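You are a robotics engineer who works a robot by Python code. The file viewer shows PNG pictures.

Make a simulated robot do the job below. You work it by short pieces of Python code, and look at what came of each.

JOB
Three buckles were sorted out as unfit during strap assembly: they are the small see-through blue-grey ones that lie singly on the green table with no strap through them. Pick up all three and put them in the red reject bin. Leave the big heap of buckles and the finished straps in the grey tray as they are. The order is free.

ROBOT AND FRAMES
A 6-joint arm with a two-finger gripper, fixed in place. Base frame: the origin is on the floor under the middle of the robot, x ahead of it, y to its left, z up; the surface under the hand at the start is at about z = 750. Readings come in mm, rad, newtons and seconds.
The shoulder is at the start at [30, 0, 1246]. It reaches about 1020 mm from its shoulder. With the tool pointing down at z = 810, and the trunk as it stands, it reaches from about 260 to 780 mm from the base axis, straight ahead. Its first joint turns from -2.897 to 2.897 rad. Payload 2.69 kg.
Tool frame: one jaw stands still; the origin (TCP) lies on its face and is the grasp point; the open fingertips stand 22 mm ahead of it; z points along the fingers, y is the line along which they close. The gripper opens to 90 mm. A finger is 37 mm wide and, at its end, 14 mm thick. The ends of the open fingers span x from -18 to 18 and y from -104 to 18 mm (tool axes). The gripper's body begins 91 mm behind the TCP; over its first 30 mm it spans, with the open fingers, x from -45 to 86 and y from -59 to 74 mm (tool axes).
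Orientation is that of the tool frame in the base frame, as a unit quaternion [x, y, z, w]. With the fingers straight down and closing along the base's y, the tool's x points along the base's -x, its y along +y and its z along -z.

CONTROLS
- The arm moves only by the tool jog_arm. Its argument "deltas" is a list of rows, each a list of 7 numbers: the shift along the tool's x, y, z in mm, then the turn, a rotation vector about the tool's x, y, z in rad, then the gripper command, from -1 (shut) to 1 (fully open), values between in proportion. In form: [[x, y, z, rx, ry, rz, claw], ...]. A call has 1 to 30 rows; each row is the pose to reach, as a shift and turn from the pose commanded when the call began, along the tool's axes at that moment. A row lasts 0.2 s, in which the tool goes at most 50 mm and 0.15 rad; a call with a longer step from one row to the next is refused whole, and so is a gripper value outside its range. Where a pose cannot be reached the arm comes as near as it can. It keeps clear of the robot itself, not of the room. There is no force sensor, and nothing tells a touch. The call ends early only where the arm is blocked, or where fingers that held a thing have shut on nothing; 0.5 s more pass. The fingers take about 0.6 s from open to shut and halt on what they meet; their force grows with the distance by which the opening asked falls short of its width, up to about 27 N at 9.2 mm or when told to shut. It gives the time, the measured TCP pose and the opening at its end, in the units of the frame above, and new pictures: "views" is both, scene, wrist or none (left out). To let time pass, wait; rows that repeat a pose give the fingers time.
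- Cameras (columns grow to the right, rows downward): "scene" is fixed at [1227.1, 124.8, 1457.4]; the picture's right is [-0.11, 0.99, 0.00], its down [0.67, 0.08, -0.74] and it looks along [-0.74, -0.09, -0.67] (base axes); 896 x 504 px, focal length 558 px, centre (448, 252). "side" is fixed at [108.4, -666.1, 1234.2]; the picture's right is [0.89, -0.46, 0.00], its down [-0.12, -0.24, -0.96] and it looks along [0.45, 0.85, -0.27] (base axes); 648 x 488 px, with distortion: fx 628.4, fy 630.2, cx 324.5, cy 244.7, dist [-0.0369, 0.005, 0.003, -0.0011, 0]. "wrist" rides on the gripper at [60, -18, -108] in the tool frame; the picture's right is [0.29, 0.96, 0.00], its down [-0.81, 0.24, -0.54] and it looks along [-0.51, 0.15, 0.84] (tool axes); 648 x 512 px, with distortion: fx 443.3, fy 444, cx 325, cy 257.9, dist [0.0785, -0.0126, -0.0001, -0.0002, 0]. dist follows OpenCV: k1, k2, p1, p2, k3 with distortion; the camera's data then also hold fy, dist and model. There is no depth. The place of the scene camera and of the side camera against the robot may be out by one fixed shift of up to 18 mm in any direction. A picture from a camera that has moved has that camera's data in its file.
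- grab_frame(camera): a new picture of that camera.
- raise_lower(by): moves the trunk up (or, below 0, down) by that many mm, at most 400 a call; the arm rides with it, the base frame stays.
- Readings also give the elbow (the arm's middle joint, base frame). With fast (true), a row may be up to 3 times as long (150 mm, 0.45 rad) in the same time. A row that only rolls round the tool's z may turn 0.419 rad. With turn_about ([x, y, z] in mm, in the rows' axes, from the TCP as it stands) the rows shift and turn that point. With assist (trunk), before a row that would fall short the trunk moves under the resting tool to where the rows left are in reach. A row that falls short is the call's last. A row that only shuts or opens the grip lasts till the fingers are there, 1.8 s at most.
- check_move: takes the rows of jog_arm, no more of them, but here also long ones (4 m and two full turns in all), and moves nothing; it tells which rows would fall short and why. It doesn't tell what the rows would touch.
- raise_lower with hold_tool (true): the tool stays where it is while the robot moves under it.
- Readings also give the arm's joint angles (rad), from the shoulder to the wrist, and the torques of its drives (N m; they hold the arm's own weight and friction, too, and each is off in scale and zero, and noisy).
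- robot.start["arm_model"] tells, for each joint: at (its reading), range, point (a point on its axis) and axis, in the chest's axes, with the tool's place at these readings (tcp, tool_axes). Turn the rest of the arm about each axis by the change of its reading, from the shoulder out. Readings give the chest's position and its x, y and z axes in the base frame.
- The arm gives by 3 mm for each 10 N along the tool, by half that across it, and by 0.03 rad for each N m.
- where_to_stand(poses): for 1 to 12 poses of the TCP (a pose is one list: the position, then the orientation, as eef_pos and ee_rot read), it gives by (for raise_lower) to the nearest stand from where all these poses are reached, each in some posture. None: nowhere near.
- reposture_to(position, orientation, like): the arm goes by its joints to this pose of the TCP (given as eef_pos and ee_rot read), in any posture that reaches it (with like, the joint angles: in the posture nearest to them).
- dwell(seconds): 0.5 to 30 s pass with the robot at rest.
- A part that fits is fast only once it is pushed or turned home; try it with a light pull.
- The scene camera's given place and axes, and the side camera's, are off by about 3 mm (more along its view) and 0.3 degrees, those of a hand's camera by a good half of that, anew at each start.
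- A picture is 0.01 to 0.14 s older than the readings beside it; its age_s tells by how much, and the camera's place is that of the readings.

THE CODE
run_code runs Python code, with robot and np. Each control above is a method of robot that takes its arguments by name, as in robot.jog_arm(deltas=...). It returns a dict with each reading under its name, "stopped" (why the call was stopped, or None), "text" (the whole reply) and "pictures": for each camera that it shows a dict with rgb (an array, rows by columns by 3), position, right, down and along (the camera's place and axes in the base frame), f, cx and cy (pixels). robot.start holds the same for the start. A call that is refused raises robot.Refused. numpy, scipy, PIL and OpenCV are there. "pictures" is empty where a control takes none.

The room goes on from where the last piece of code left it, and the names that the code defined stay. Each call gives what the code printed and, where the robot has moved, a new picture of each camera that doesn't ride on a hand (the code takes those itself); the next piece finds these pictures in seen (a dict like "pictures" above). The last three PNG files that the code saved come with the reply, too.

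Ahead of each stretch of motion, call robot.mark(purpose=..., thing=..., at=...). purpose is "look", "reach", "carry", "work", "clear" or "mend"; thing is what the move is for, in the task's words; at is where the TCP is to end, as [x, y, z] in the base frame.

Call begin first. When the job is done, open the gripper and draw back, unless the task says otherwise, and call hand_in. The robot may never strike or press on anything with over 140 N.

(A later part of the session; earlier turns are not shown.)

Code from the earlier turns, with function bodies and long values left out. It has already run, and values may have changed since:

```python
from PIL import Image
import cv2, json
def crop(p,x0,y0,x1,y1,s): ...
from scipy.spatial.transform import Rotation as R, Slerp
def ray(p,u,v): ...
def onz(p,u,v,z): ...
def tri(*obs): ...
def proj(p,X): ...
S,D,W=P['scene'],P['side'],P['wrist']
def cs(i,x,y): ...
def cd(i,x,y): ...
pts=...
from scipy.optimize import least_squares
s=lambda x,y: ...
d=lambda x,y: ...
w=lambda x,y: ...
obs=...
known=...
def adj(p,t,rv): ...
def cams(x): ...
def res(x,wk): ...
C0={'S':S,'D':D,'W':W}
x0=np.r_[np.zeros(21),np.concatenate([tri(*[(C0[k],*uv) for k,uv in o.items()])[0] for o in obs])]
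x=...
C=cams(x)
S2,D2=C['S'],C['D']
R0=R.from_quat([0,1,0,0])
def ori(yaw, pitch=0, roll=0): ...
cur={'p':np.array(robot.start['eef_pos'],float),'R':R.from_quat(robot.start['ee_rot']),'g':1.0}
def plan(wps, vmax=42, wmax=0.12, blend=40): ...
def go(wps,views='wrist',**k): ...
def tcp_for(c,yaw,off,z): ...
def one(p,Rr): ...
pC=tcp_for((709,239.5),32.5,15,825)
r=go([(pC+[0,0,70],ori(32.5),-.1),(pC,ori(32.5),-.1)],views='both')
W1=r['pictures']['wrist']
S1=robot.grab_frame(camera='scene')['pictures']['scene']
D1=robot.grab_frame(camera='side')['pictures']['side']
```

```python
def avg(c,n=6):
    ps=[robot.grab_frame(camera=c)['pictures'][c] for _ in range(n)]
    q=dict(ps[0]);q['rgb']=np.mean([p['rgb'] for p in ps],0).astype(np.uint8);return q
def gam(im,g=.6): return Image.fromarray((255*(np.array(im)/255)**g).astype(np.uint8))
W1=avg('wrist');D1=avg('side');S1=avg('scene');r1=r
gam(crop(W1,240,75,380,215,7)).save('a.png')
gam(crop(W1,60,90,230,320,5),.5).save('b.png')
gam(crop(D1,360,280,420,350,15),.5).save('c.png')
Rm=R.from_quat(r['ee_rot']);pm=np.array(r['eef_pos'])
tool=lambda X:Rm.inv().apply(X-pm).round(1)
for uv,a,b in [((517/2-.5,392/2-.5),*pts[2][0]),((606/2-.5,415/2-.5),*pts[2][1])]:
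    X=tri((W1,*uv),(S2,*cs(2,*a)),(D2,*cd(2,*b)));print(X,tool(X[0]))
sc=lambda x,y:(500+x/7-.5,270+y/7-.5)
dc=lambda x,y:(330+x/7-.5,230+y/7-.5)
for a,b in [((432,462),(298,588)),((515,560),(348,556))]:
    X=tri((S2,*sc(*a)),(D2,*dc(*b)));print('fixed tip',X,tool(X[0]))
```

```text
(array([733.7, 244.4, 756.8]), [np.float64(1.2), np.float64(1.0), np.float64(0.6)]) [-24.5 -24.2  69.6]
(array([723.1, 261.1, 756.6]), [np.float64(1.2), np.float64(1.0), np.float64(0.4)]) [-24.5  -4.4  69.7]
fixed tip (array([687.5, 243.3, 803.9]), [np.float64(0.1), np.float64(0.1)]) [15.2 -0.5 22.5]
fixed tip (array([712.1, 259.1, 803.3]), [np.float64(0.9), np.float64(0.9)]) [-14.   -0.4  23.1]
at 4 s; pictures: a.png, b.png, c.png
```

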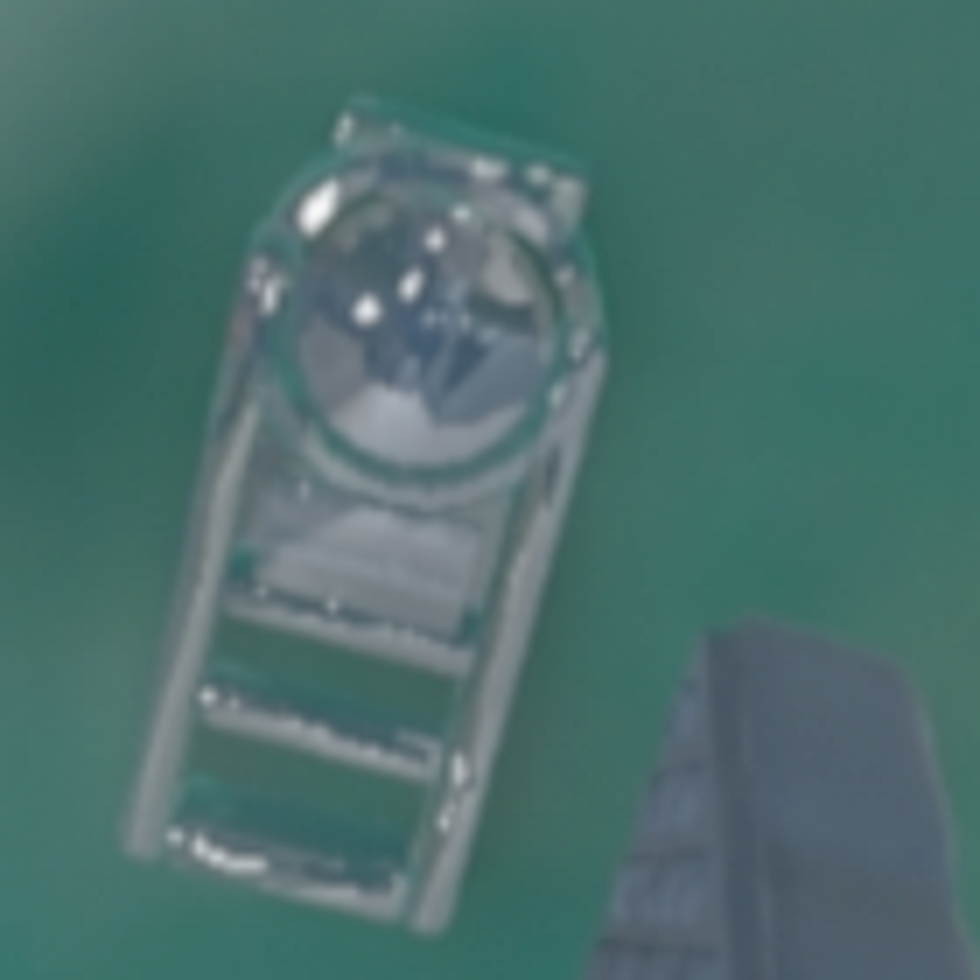

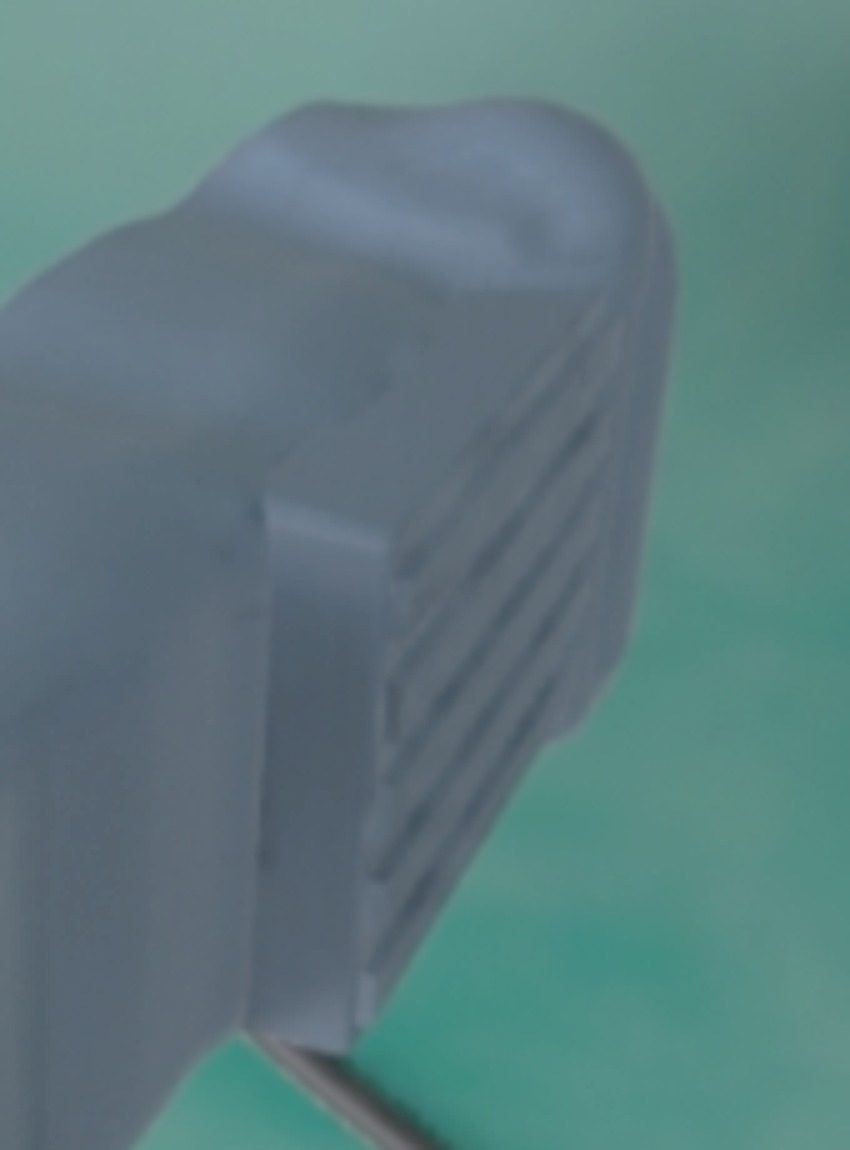

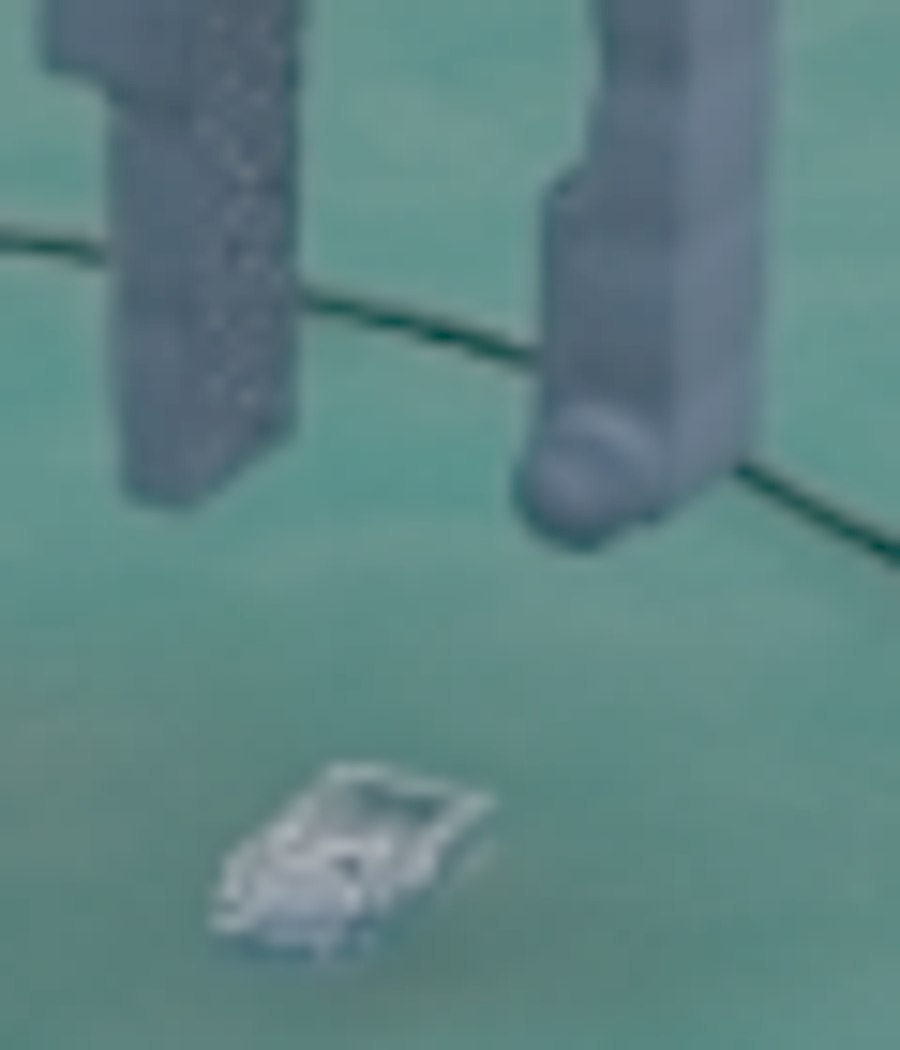

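```python
X=tri((D2,360+580/15-.5,280+485/15-.5),(W1,60+510/5-.5,90+255/5-.5));print('ball',X,tool(X[0]))
o,dd=ray(D2,360+580/15-.5,280+552/15-.5);print('r',np.linalg.norm(np.cross(X[0]-o,dd)))
for uv in [(510,97),(620,140),(678,280)]:
    o,dd=ray(W1,60+uv[0]/5-.5,90+uv[1]/5-.5);print('r',np.linalg.norm(np.cross(X[0]-o,dd)))
# at the start (open)
print('open ball',tri((S2,390+158/6-.5,298/6-.5),(D2,280+632/6-.5,708/6-.5)))
print('pivot',tool(tri((S2,*sc(355,292)),(D2,*dc(535,205)))[0]))
for uv in [(140,850),(435,925),(250,260),(605,350),(345,125),(575,190)]:
    print(tool(onz(W1,240+uv[0]/7-.5,75+uv[1]/7-.5,756.7)))
for uv in [(544,62),(591,206),(179,453),(93,345)]:
    X=onz(W1,*uv,750);print(X,proj(C['W'],X),proj(S2,X),proj(D2,X))
def ortho(p,z,x0,x1,y0,y1,k=3):
    xs,ys=np.meshgrid(np.arange(x0,x1,1/k),np.arange(y0,y1,1/k),indexing='ij')
    uv=proj(p,np.stack([xs.ravel(),ys.ravel(),np.full(xs.size,z)],1)).reshape(*xs.shape,2).astype(np.float32)
    return cv2.remap(p['rgb'],uv[...,0],uv[...,1],cv2.INTER_CUBIC)
# table height by matching its mottling between views
for nm,p in (('S',S2),('D',D2),('W',C['W'])):
    out=[]
    for z in range(741,759):
        sc_=[]
        for box in [(690,745,290,350),(730,830,185,230)]:
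            ab=[]
            for q in (p,W1):
                a=ortho(q,z,*box,k=1).astype(float);a=np.log(a[...,0]+20)-np.log(a[...,1]+20)*.5
                a=cv2.GaussianBlur(a,(0,0),1.5)-cv2.GaussianBlur(a,(0,0),8);ab.append(a.ravel())
            sc_.append(np.corrcoef(*ab)[0,1])
        out.append(sc_)
    out=np.array(out);print(nm,741+out.argmax(0),out.max(0))
gam(crop(D1,110,100,280,370,4),.9).save('a.png')
gam(crop(D1,310,130,440,330,5),.6).save('b.png')
gam(crop(S1,510,130,680,380,4),.7).save('c.png')
```

```text
ball (array([717.7, 203.6, 815.7]), [np.float64(0.5), np.float64(0.5)]) [ 11.1 -50.3  10.9]
r 8.07773438922749
r 7.957217274429311
r 8.222604826697394
r 8.218186125734467
open ball (array([ 557.2,   17.7, 1171.9]), [np.float64(0.8), np.float64(0.8)])
pivot [ -9.7 -52.5 -81.8]
[-25.8 -23.1  69.7]
[-25.5  -4.   69.6]
[ 11.2 -24.7  69.8]
[12.3 -4.  69.8]
[ 19.8 -21.3  69.8]
[20.2 -8.2 69.8]
[615.467 280.412 750.   ] [[438.506 147.296]] [[577.808 324.598]] [[327.232 341.167]]
[626.874 350.224 750.   ] [[486.714 171.376]] [[621.962 333.75 ]] [[315.575 326.703]]
[910.837 345.052 750.   ] [[397.399 334.842]] [[644.641 510.332]] [[435.371 303.162]]
[870.938 251.447 750.   ] [[348.921 301.995]] [[566.964 471.387]] [[448.135 321.555]]
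S [758 741] [0.181 0.149]
D [746 741] [0.083 0.148]
W [742 741] [ 0.007 -0.194]
at 4 s; pictures: a.png, b.png, c.png
```

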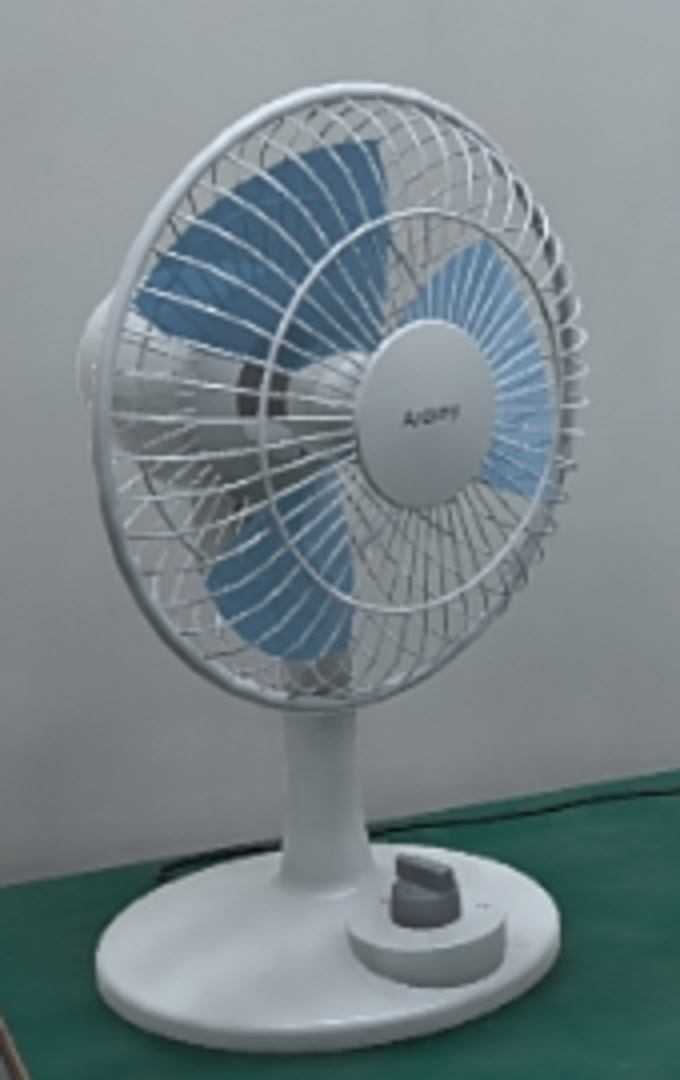

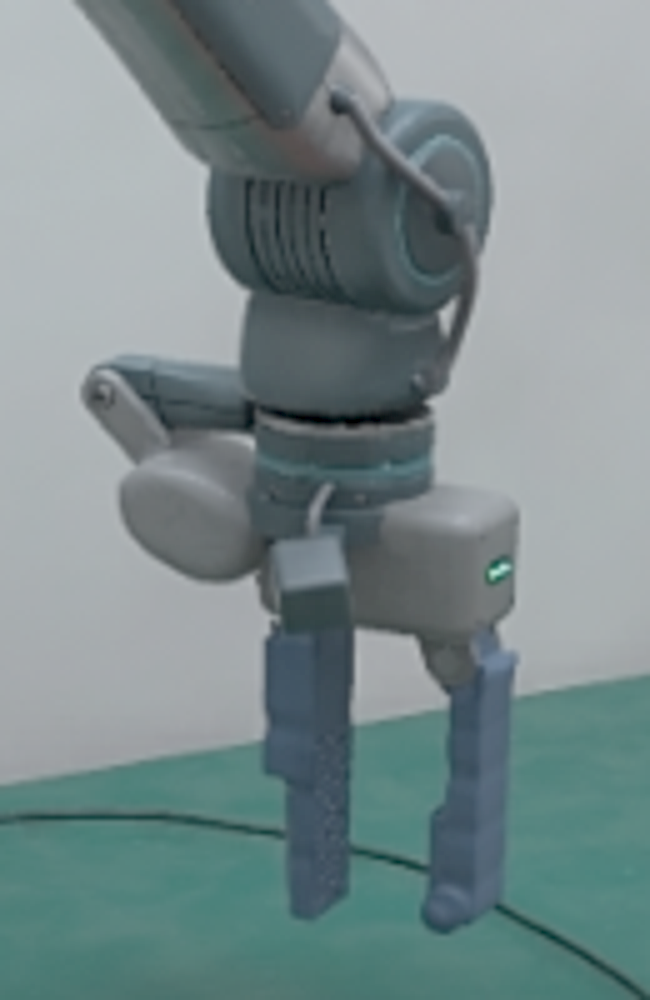

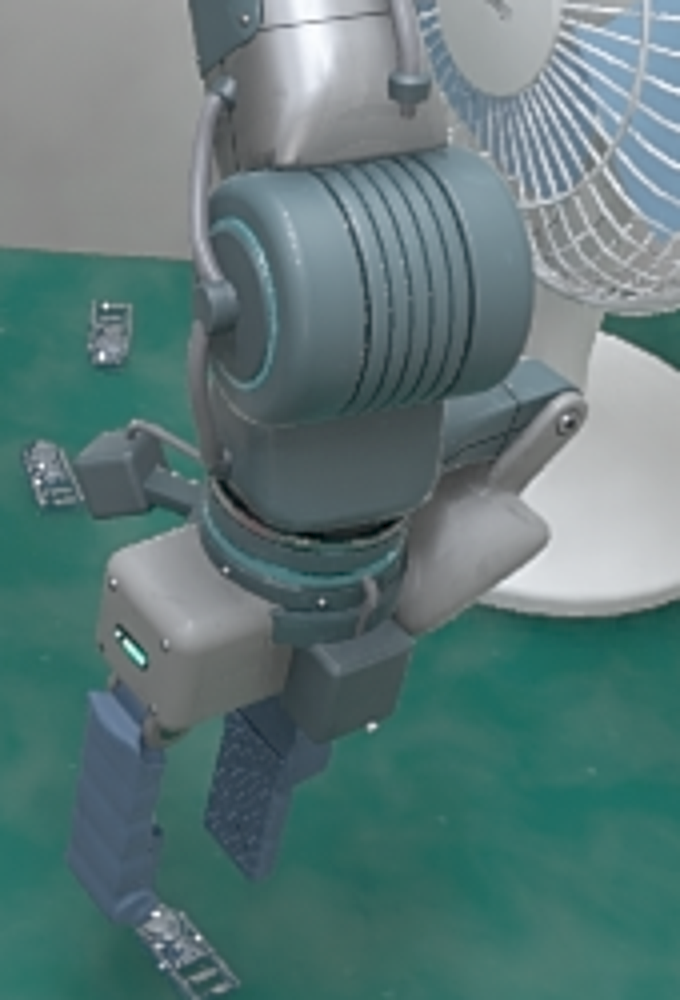

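```python
print('fixed tip proj',proj(W1,pm+Rm.apply([[15,0,22],[-15,0,22]])))
from scipy.ndimage import map_coordinates
def cable(p,z,ys):
    out=[]
    for y in ys:
        xs=np.arange(790,870,.25);v=0
        for dy in (-2,-1,0,1,2):
            uv=proj(p,np.c_[xs,np.full(xs.size,y+dy),np.full(xs.size,z)])
            v=v+map_coordinates(p['rgb'][...,1].astype(float),[uv[:,1],uv[:,0]],order=1)
        i=v.argmin();wt=np.clip((np.median(v)+v.min())/2-v,0,None)*(abs(xs-xs[i])<6);out.append((wt*xs).sum()/wt.sum())
    return np.array(out)
ys=[195,205,215,225,320,330,340]
for z in (750,752,754):
    print(z);
    for nm,p in (('W1',W1),('S',S2),('W',C['W'])): print(nm,cable(p,z,ys).round(1))
# fan rim and front ring
def fit_ring(ob,x0):
    def rr(x):
        n=np.array([np.cos(x[3])*np.cos(x[4]),np.sin(x[3])*np.cos(x[4]),np.sin(x[4])]);a=np.cross(n,[0,0,1]);a/=np.linalg.norm(a);b=np.cross(n,a)
        t=np.linspace(0,2*np.pi,3000)[:,None];Q=x[:3]+x[5]*(np.cos(t)*a+np.sin(t)*b)
        return np.concatenate([np.linalg.norm(proj(p,Q)[None]-np.array(uv)[:,None],axis=2).min(1) for p,uv in ob])
    f=least_squares(rr,x0,x_scale=[10,10,10,.1,.1,10]);return f.x,f.cost
fs=lambda L:[(570+a/4-.5,20+b/4-.5) for a,b in L];fd=lambda L:[(110+a/4-.5,100+b/4-.5) for a,b in L]
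rim=fit_ring([(S2,fs([(365,60),(500,150),(570,280),(592,450),(550,630),(400,748),(270,92)])),(D2,fd([(350,90),(200,165),(120,300),(102,450),(160,635),(310,705),(460,640),(470,130)]))],[412,370,1010,-1.1,0,140]);print(rim)
ring=fit_ring([(S2,fs([(262,208),(370,295),(408,450),(380,580),(290,645),(185,560),(147,400),(180,260)])),(D2,fd([(420,211),(300,285),(262,420),(300,555),(400,610),(510,550),(555,420),(520,270)]))],[432,338,1010,-1.1,0,90]);print(ring)
b_=lambda x,y:(310+x/5-.5,130+y/5-.5);c_=lambda x,y:(510+x/4-.5,130+y/4-.5)
print('bracket',tool(tri((D2,*b_(100,395)),(S2,*c_(520,375)))[0]))
for uv in [(588,410),(550,535),(535,290)]:
    o,dd=ray(S2,*c_(*uv));ot=Rm.inv().apply(o-pm);dt=Rm.inv().apply(dd)
    print([ (ot+dt*(xx-ot[0])/dt[0]).round() for xx in (0,-15,-30)])
for uv in [(82,395),(120,490),(207,210)]:
    o,dd=ray(D2,*b_(*uv));ot=Rm.inv().apply(o-pm);dt=Rm.inv().apply(dd)
    print([ (ot+dt*(xx-ot[0])/dt[0]).round() for xx in (0,15,30)])
```

```text
fixed tip proj [[341.193 164.016]
 [314.606 243.82 ]]
750
W1 [867.4 865.5 795.8 805.1 835.3 835.4 835.3]
S [826.  826.8 827.4 829.4 834.3 834.6 834.1]
W [820.  802.9 806.5 842.1 864.5 868.8 852.6]
752
W1 [866.4 864.1 794.5 803.7 833.4 833.5 833.3]
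S [827.2 828.  828.6 830.6 835.4 835.8 835.2]
W [819.  801.8 805.8 840.8 867.5 867.9 851.9]
754
W1 [864.5 861.9 793.6 802.2 831.5 831.6 831.3]
S [828.4 829.2 829.8 831.8 836.6 837.  836.3]
W [817.9 800.8 805.1 839.6 868.7 815.4 851.2]
(array([ 416.059,  373.598, 1013.657,   -1.135,   -0.024,  131.845]), np.float64(1.938268776807407))
(array([ 432.236,  339.339, 1014.434,   -1.129,    0.003,   83.512]), np.float64(2.6970310008709806))
bracket [  13.2   90.  -161.7]
[array([   0.,  112., -150.]), array([ -15.,   92., -168.]), array([ -30.,   73., -186.])]
[array([  0., 114., -92.]), array([ -15.,   94., -112.]), array([ -30.,   75., -133.])]
[array([   0.,   70., -213.]), array([ -15.,   52., -229.]), array([ -30.,   34., -245.])]
[array([   0.,  104., -157.]), array([  15.,   96., -161.]), array([  30.,   87., -164.])]
[array([   0.,   88., -123.]), array([  15.,   80., -127.]), array([  30.,   72., -132.])]
[array([   0.,   53., -229.]), array([  15.,   46., -232.]), array([  30.,   38., -234.])]
at 4 s; pictures: none, as the robot has not moved
```

```python
G=lambda gap:gap/45-1
def tip_pose(c,yaw,off,ztip,roll=11):
    Rr=ori(yaw,0,roll);return tcp_for(c,yaw,off,ztip)-Rr.apply([0,0,22]),Rr
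cC=pm+Rm.apply([0,-14.2,69.7]);yC=32.5;print(cC)
pf,Rf=tip_pose(cC,yC,11.8,751.3);print(pf,Rf.apply([0,0,1]),Rf.apply([0,1,0]))
robot.mark(purpose='reach',thing='far single buckle',at=pf.tolist())
r=go([(*tip_pose(cC,yC,13.5,772),G(27)),(*tip_pose(cC,yC,12.5,756),G(22)),(pf,Rf,G(22))],vmax=16,wmax=.07,blend=6)
def look(r):
    Wn=avg('wrist',3);Dn=avg('side',3);u,v=proj(D2,r['eef_pos'])[0].astype(int)
    gam(crop(Wn,160,70,440,330,4),.7).save('a.png');gam(crop(Dn,u-35,v-35,u+45,v+35,12),.6).save('b.png');return Wn,Dn
W2,_=look(r)
```

```text
[707.655 239.705 756.747]
[703.57  246.117 772.896] [-0.103  0.161 -0.982] [-0.527  0.828  0.191]
time_s: 5.8
eef_pos: [703.5, 245.4, 773.7]
ee_rot: [-0.279, 0.955, 0.093, -0.027]
finger_gap: 20.9
joint angles: [-0.29, 1.548, 0.0, 0.698, 0.227, 0.955, -0.417]
joint torques: [-0.06, -44.52, 1.46, -13.67, 0.03, 0.27, -0.39]
elbow: [418.7, 115.2, 1216.4]
joints allow a turn about the tool's z of: [3.316, -2.618]
trunk travel left (down, up): [-314.0, 226.0]
chest position: [5.9, 1.5, 1245.9]
chest axes: [[1.0, 0.0, -0.0043], [0.0, 1.0, -0.0012], [0.0043, 0.0012, 1.0]]
stopped None err [-0.07  -0.717  0.804] [0.002 0.001 0.001]
at 6 s; pictures: scene, side, a.png, b.png
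```

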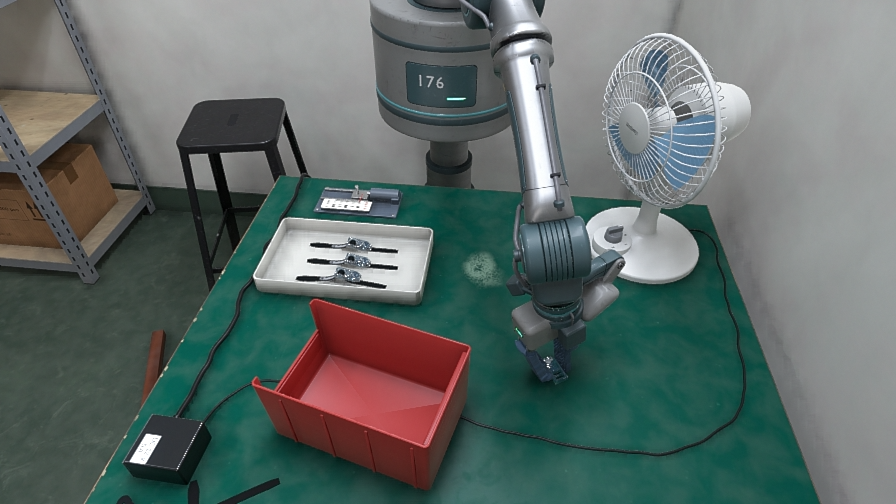

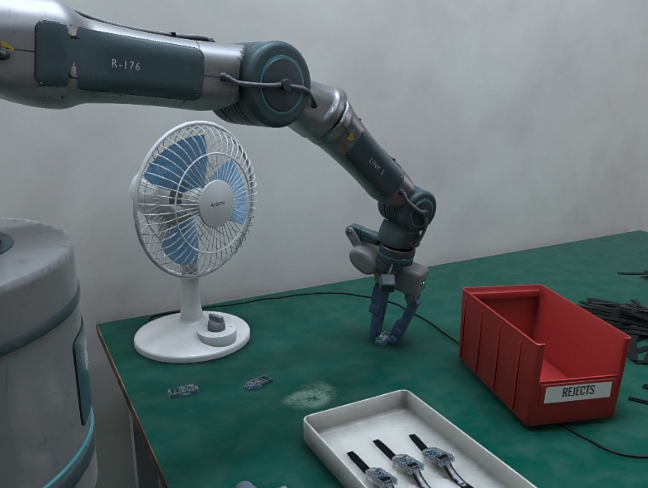

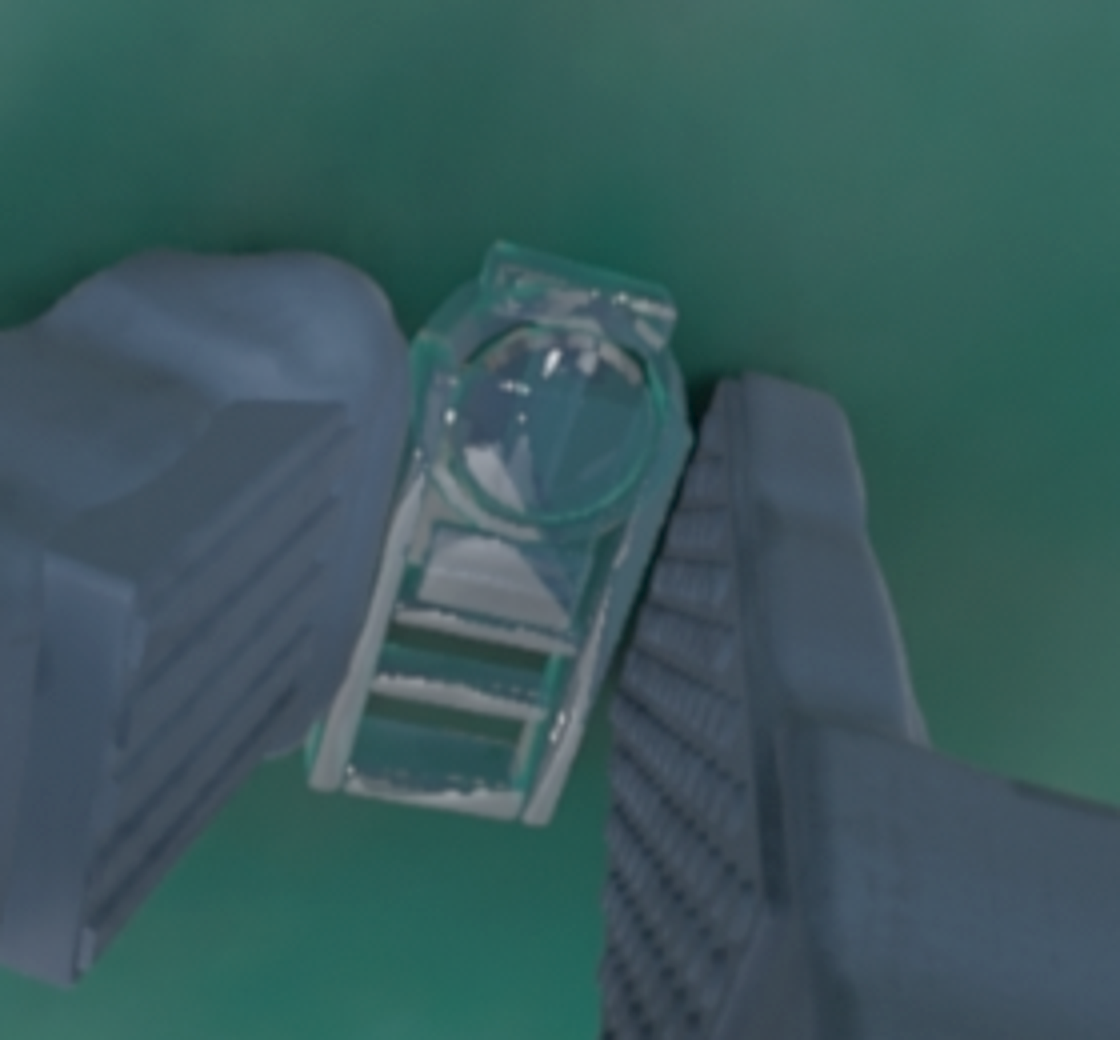

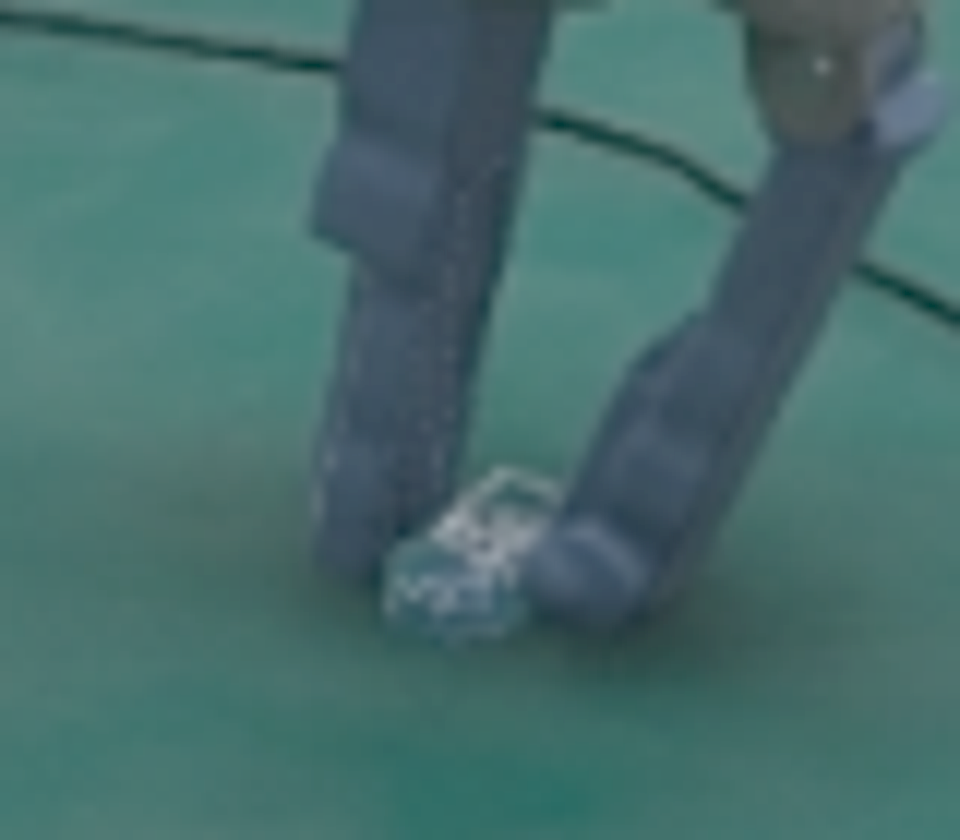

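```python
def grip(dz=1.3):
    dv=cur['R'].inv().apply([0,0,-dz]).tolist()
    r=robot.jog_arm(deltas=[[*dv,0,0,0,G(17)],[*dv,0,0,0,G(13)],[*dv,0,0,0,-1]])
    cur['p']=cur['p']-[0,0,dz];cur['g']=-1;print(r['text'],np.array(r['eef_pos'])-cur['p']);return r
r=grip();W3,_=look(r)
```

```text
time_s: 7.2
eef_pos: [703.5, 245.8, 772.4]
ee_rot: [-0.278, 0.956, 0.092, -0.027]
finger_gap: 0.0
joint angles: [-0.288, 1.555, 0.0, 0.691, 0.229, 0.958, -0.415]
joint torques: [0.17, -45.55, 1.39, -13.08, 0.06, 0.25, -0.33]
elbow: [418.5, 115.7, 1214.4]
joints allow a turn about the tool's z of: [3.316, -2.618]
trunk travel left (down, up): [-314.0, 226.0]
chest position: [5.9, 1.4, 1245.8]
chest axes: [[1.0, 0.0001, -0.0043], [-0.0001, 1.0, -0.0011], [0.0043, 0.0011, 1.0]] [-0.07  -0.317  0.804]
at 7 s; pictures: scene, side, a.png, b.png
```

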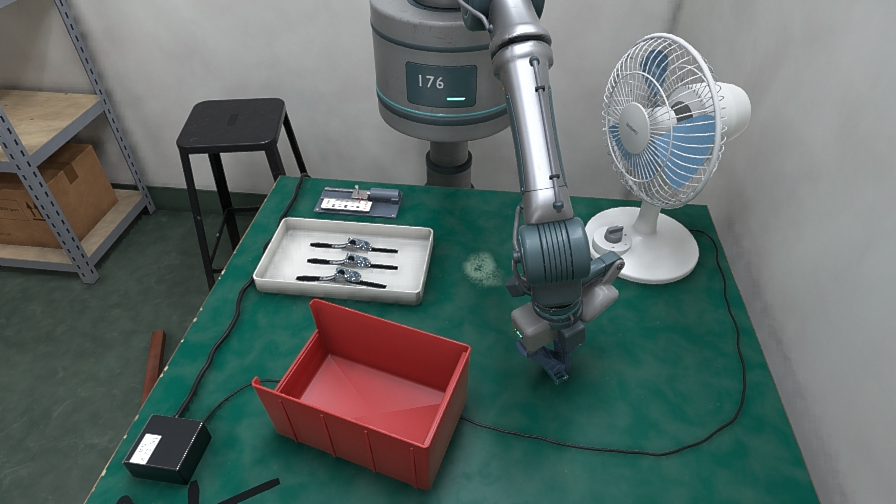

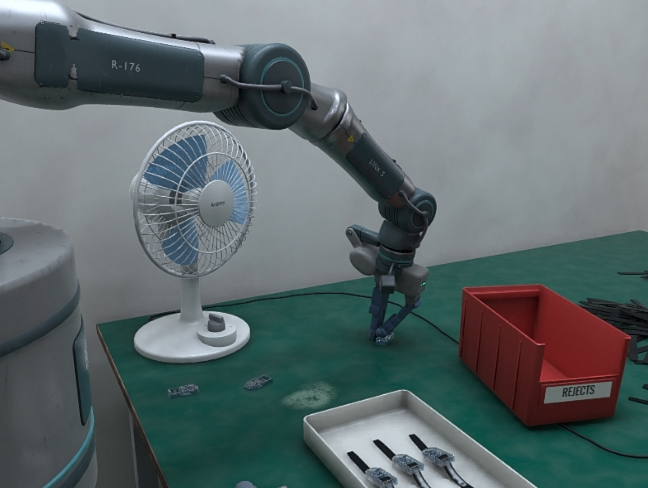

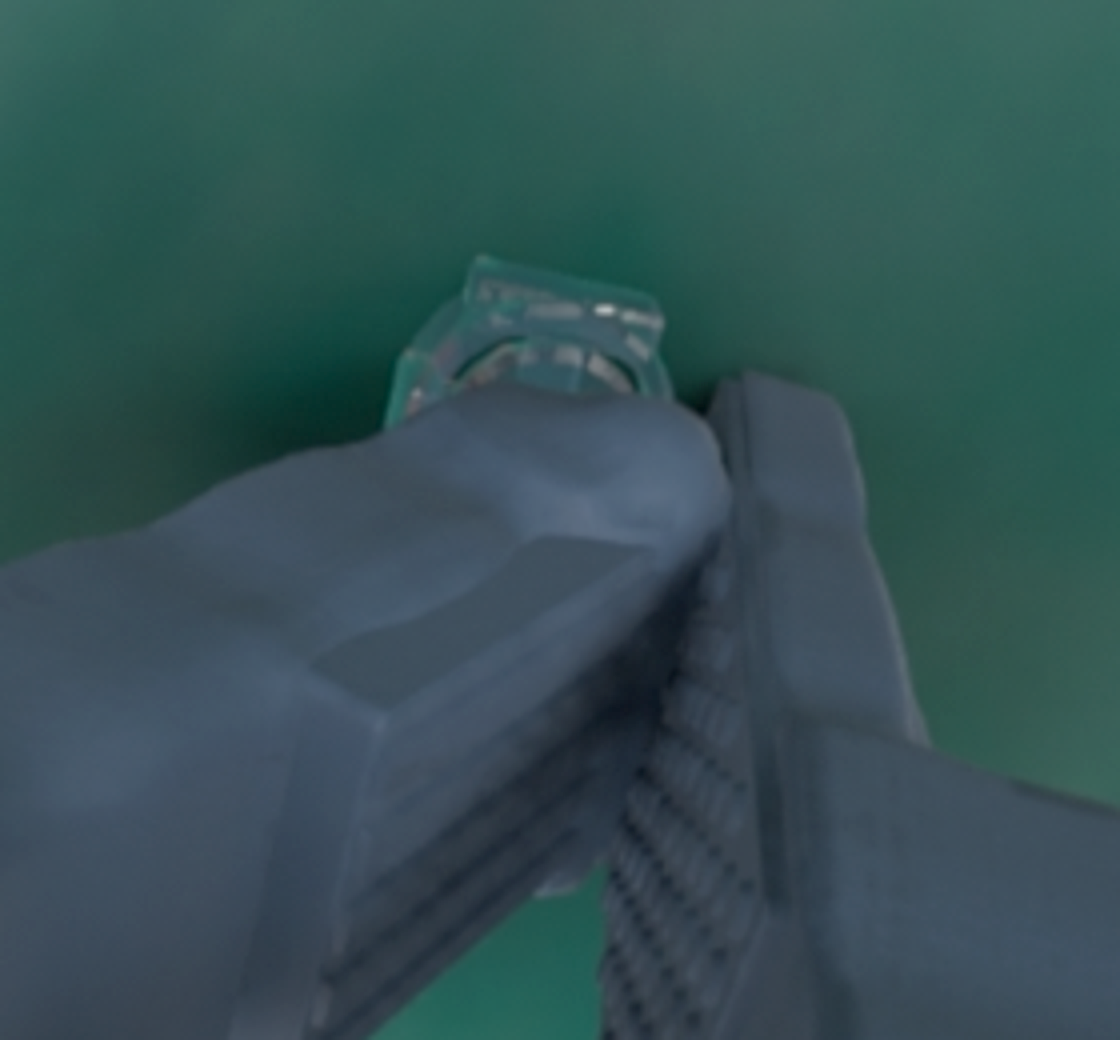

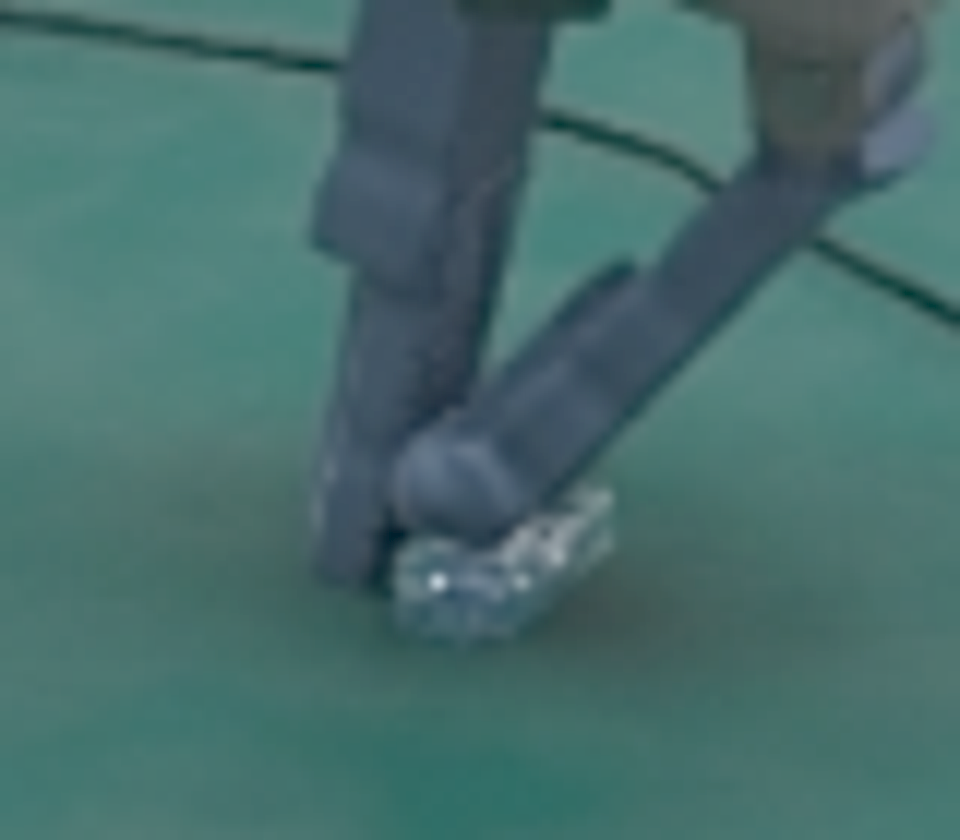

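```python
r3=r;D3=avg('side');S3=avg('scene')
a_=lambda x,y:(160+x/4-.5,70+y/4-.5);w1=lambda x,y:(240+x/7-.5,75+y/7-.5)
p2=np.array([703.5,245.4,773.7]);R2=R.from_quat([-0.279,0.955,0.093,-0.027]);p3=np.array(r['eef_pos']);R3=R.from_quat(r['ee_rot'])
for nm,a,b in [('rail L end',(140,855),(322,790)),('rail R end',(430,930),(537,825)),('lip L',(357,97),(500,242)),('lip R',(582,163),(668,288)),('dome',(425,325),(550,420)),('wall L',(255,235),(415,338)),('wall R',(607,350),(692,437)),('bar R',(470,665),(570,650)),('bar2 R',(432,772),(538,712)),('bar L',(228,603),(397,615))]:
    print(nm,tri((W1,*w1(*a)),(W2,*a_(*b))))
for Wn,pp,RR,sil,dd_ in [(W2,p2,R2,[(300,252),(360,270),(395,318),(410,370)],(585,570)),(W3,p3,R3,[(640,393),(690,408),(718,445),(728,490)],(450,482))]:
    u,v=proj(D2,pp)[0].astype(int)
    def rr(x):
        o=[np.linalg.norm(np.cross(x[:3]-ray(Wn,*a_(*q))[0],ray(Wn,*a_(*q))[1]))-x[3] for q in sil]
        return np.r_[np.array(o)*5,proj(D2,x[:3])[0]-[u-35+dd_[0]/12-.5,v-35+dd_[1]/12-.5]]
    f=least_squares(rr,np.r_[pp+RR.apply([10,-29 if Wn is W2 else -9,5]),8]);print(f.x,RR.inv().apply(f.x[:3]-pp),f.cost)
im=Image.new('RGB',(1200,900))
im.paste(gam(crop(D3,163,375,203,405,15)),(0,0));im.paste(gam(crop(D3,238,368,278,398,15)),(600,0));im.paste(gam(crop(D3,350,443,470,488,10)),(0,450));im.save('a.png')
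gam(crop(W2,225,120,345,285,7),.7).save('b.png')
gam(crop(S3,510,330,600,400,12),.6).save('c.png')
```

```text
rail L end (array([740.7, 248.6, 745.4]), [np.float64(1.4), np.float64(1.4)])
rail R end (array([729.2, 264.8, 747.5]), [np.float64(1.7), np.float64(1.7)])
lip L (array([696.2, 224.1, 742.3]), [np.float64(0.2), np.float64(0.2)])
lip R (array([688.5, 235.3, 744.1]), [np.float64(0.5), np.float64(0.5)])
dome (array([701.7, 235.5, 747.3]), [np.float64(0.9), np.float64(0.9)])
wall L (array([707.1, 226.1, 739. ]), [np.float64(0.2), np.float64(0.2)])
wall R (array([693.8, 243.1, 750.8]), [np.float64(1.0), np.float64(1.0)])
bar R (array([714.6, 253. , 746.9]), [np.float64(1.5), np.float64(1.5)])
bar2 R (array([722.3, 257.7, 743.7]), [np.float64(1.3), np.float64(1.3)])
bar L (array([723.3, 240.2, 745.9]), [np.float64(1.0), np.float64(1.0)])
[709.337 214.582 760.796   7.579] [ 11.675 -31.054   7.044] 1.4130525000159453
[694.903 231.547 772.041   6.233] [14.899 -7.353 -1.056] 1.4091272525479923
at 7 s; pictures: a.png, b.png, c.png
```

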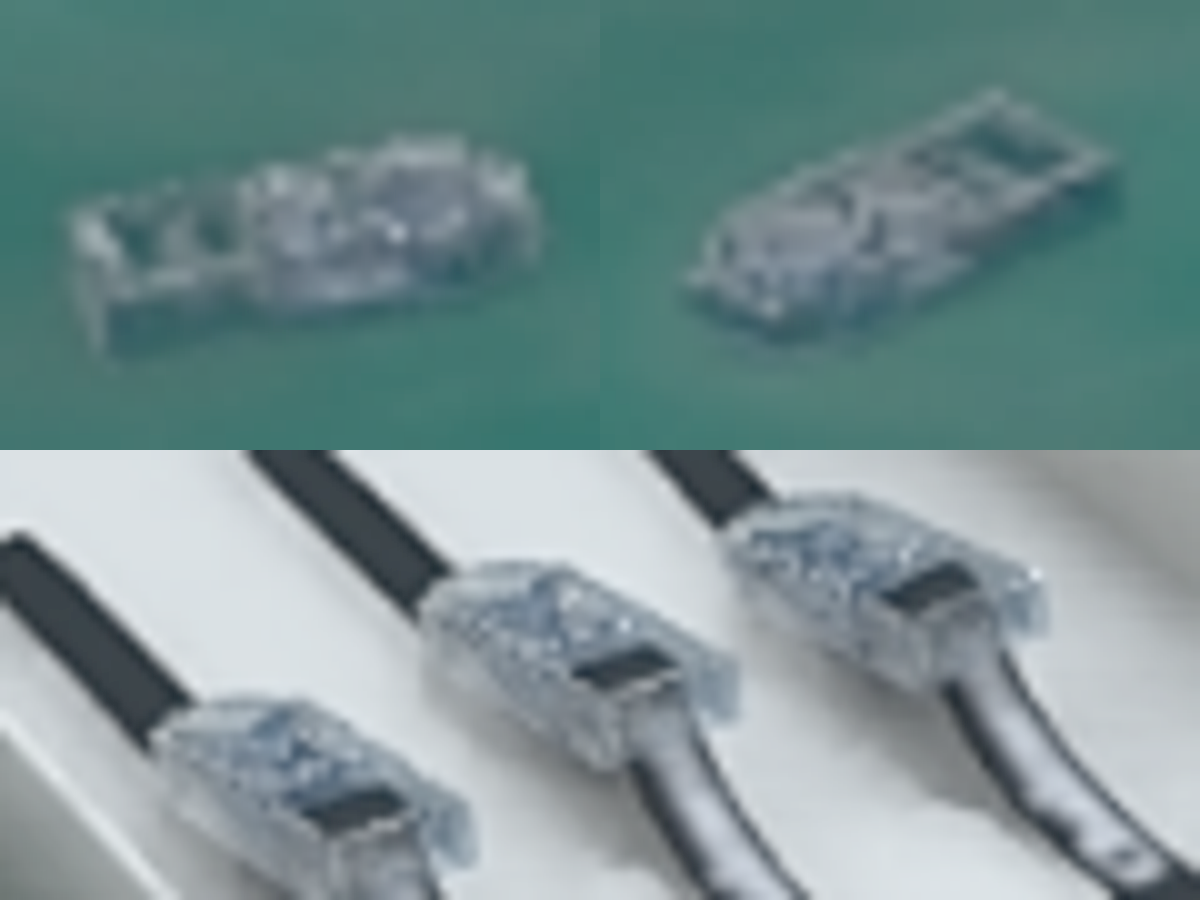

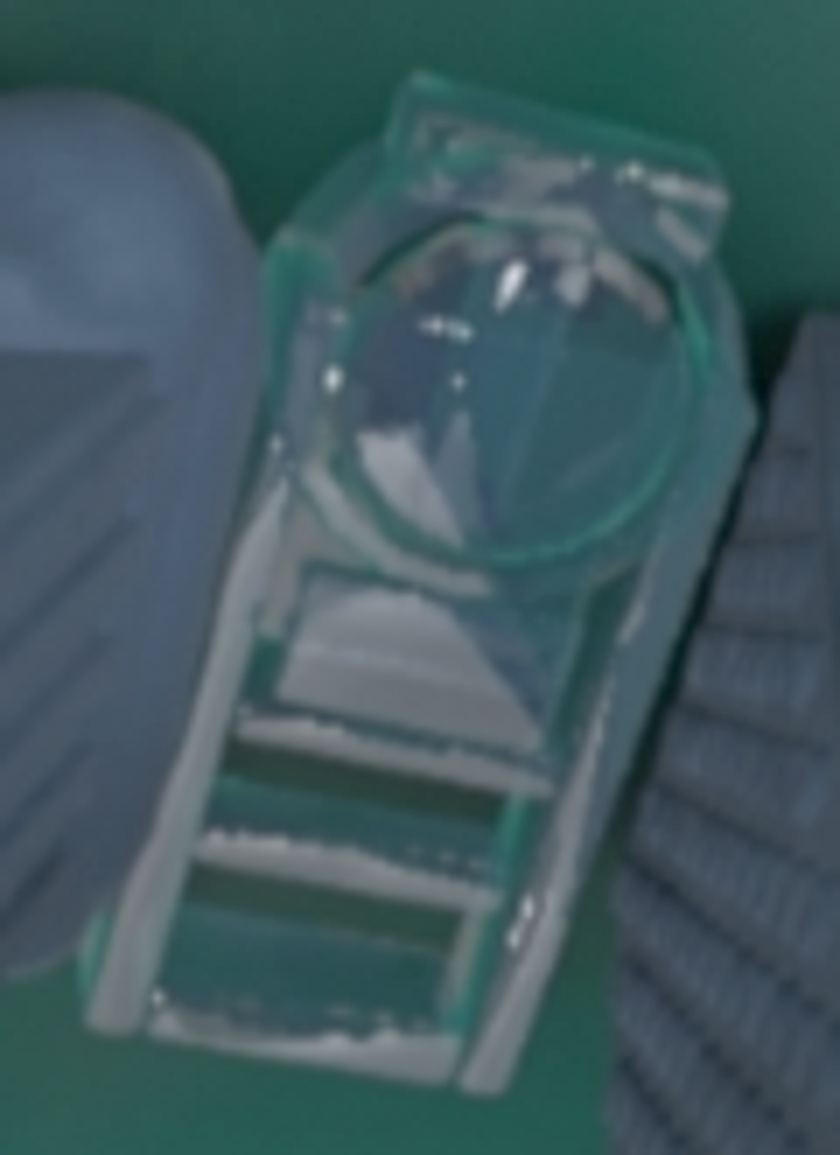

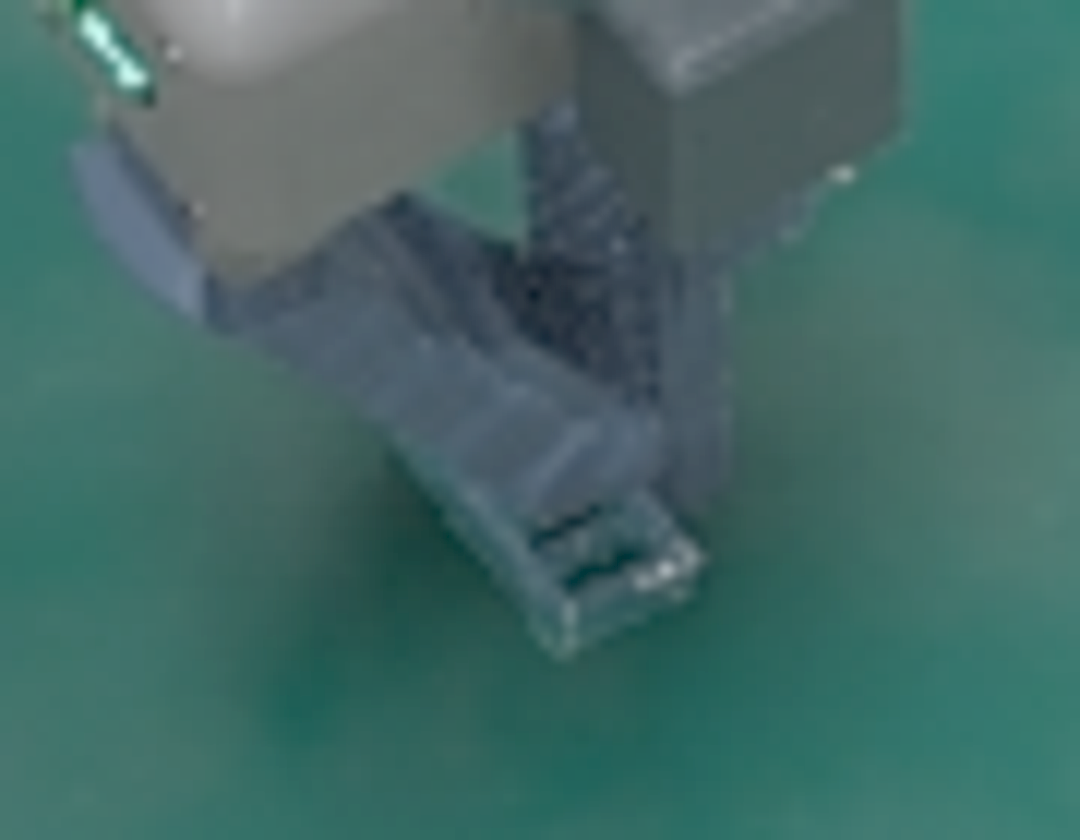

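```python
pu,Ru=tip_pose(cC,yC,12.5,766,15)
robot.mark(purpose='mend',thing='far single buckle',at=pu.tolist())
r=go([(*tip_pose(cC,yC,12.2,759,13),G(4)),(pu,Ru,G(28))],vmax=12,blend=3)
W4,D4=look(r);S4=avg('scene');gam(crop(S4,510,330,600,400,12),.6).save('c.png')
```

```text
time_s: 8.4
eef_pos: [703.3, 246.1, 789.8]
ee_rot: [-0.277, 0.952, 0.124, -0.035]
finger_gap: 27.7
joint angles: [-0.269, 1.536, 0.0, 0.689, 0.295, 1.007, -0.468]
joint torques: [-0.19, -44.59, 0.76, -13.71, 0.14, 0.58, -0.43]
elbow: [422.2, 107.7, 1220.9]
joints allow a turn about the tool's z of: [3.491, -2.443]
trunk travel left (down, up): [-314.0, 226.0]
chest position: [5.9, 1.3, 1245.9]
chest axes: [[1.0, 0.0, -0.0043], [0.0, 1.0, -0.0011], [0.0043, 0.0011, 1.0]]
stopped None err [-0.698  0.655  2.55 ] [-0.002 -0.004 -0.001]
at 8 s; pictures: scene, side, a.png, b.png, c.png
```

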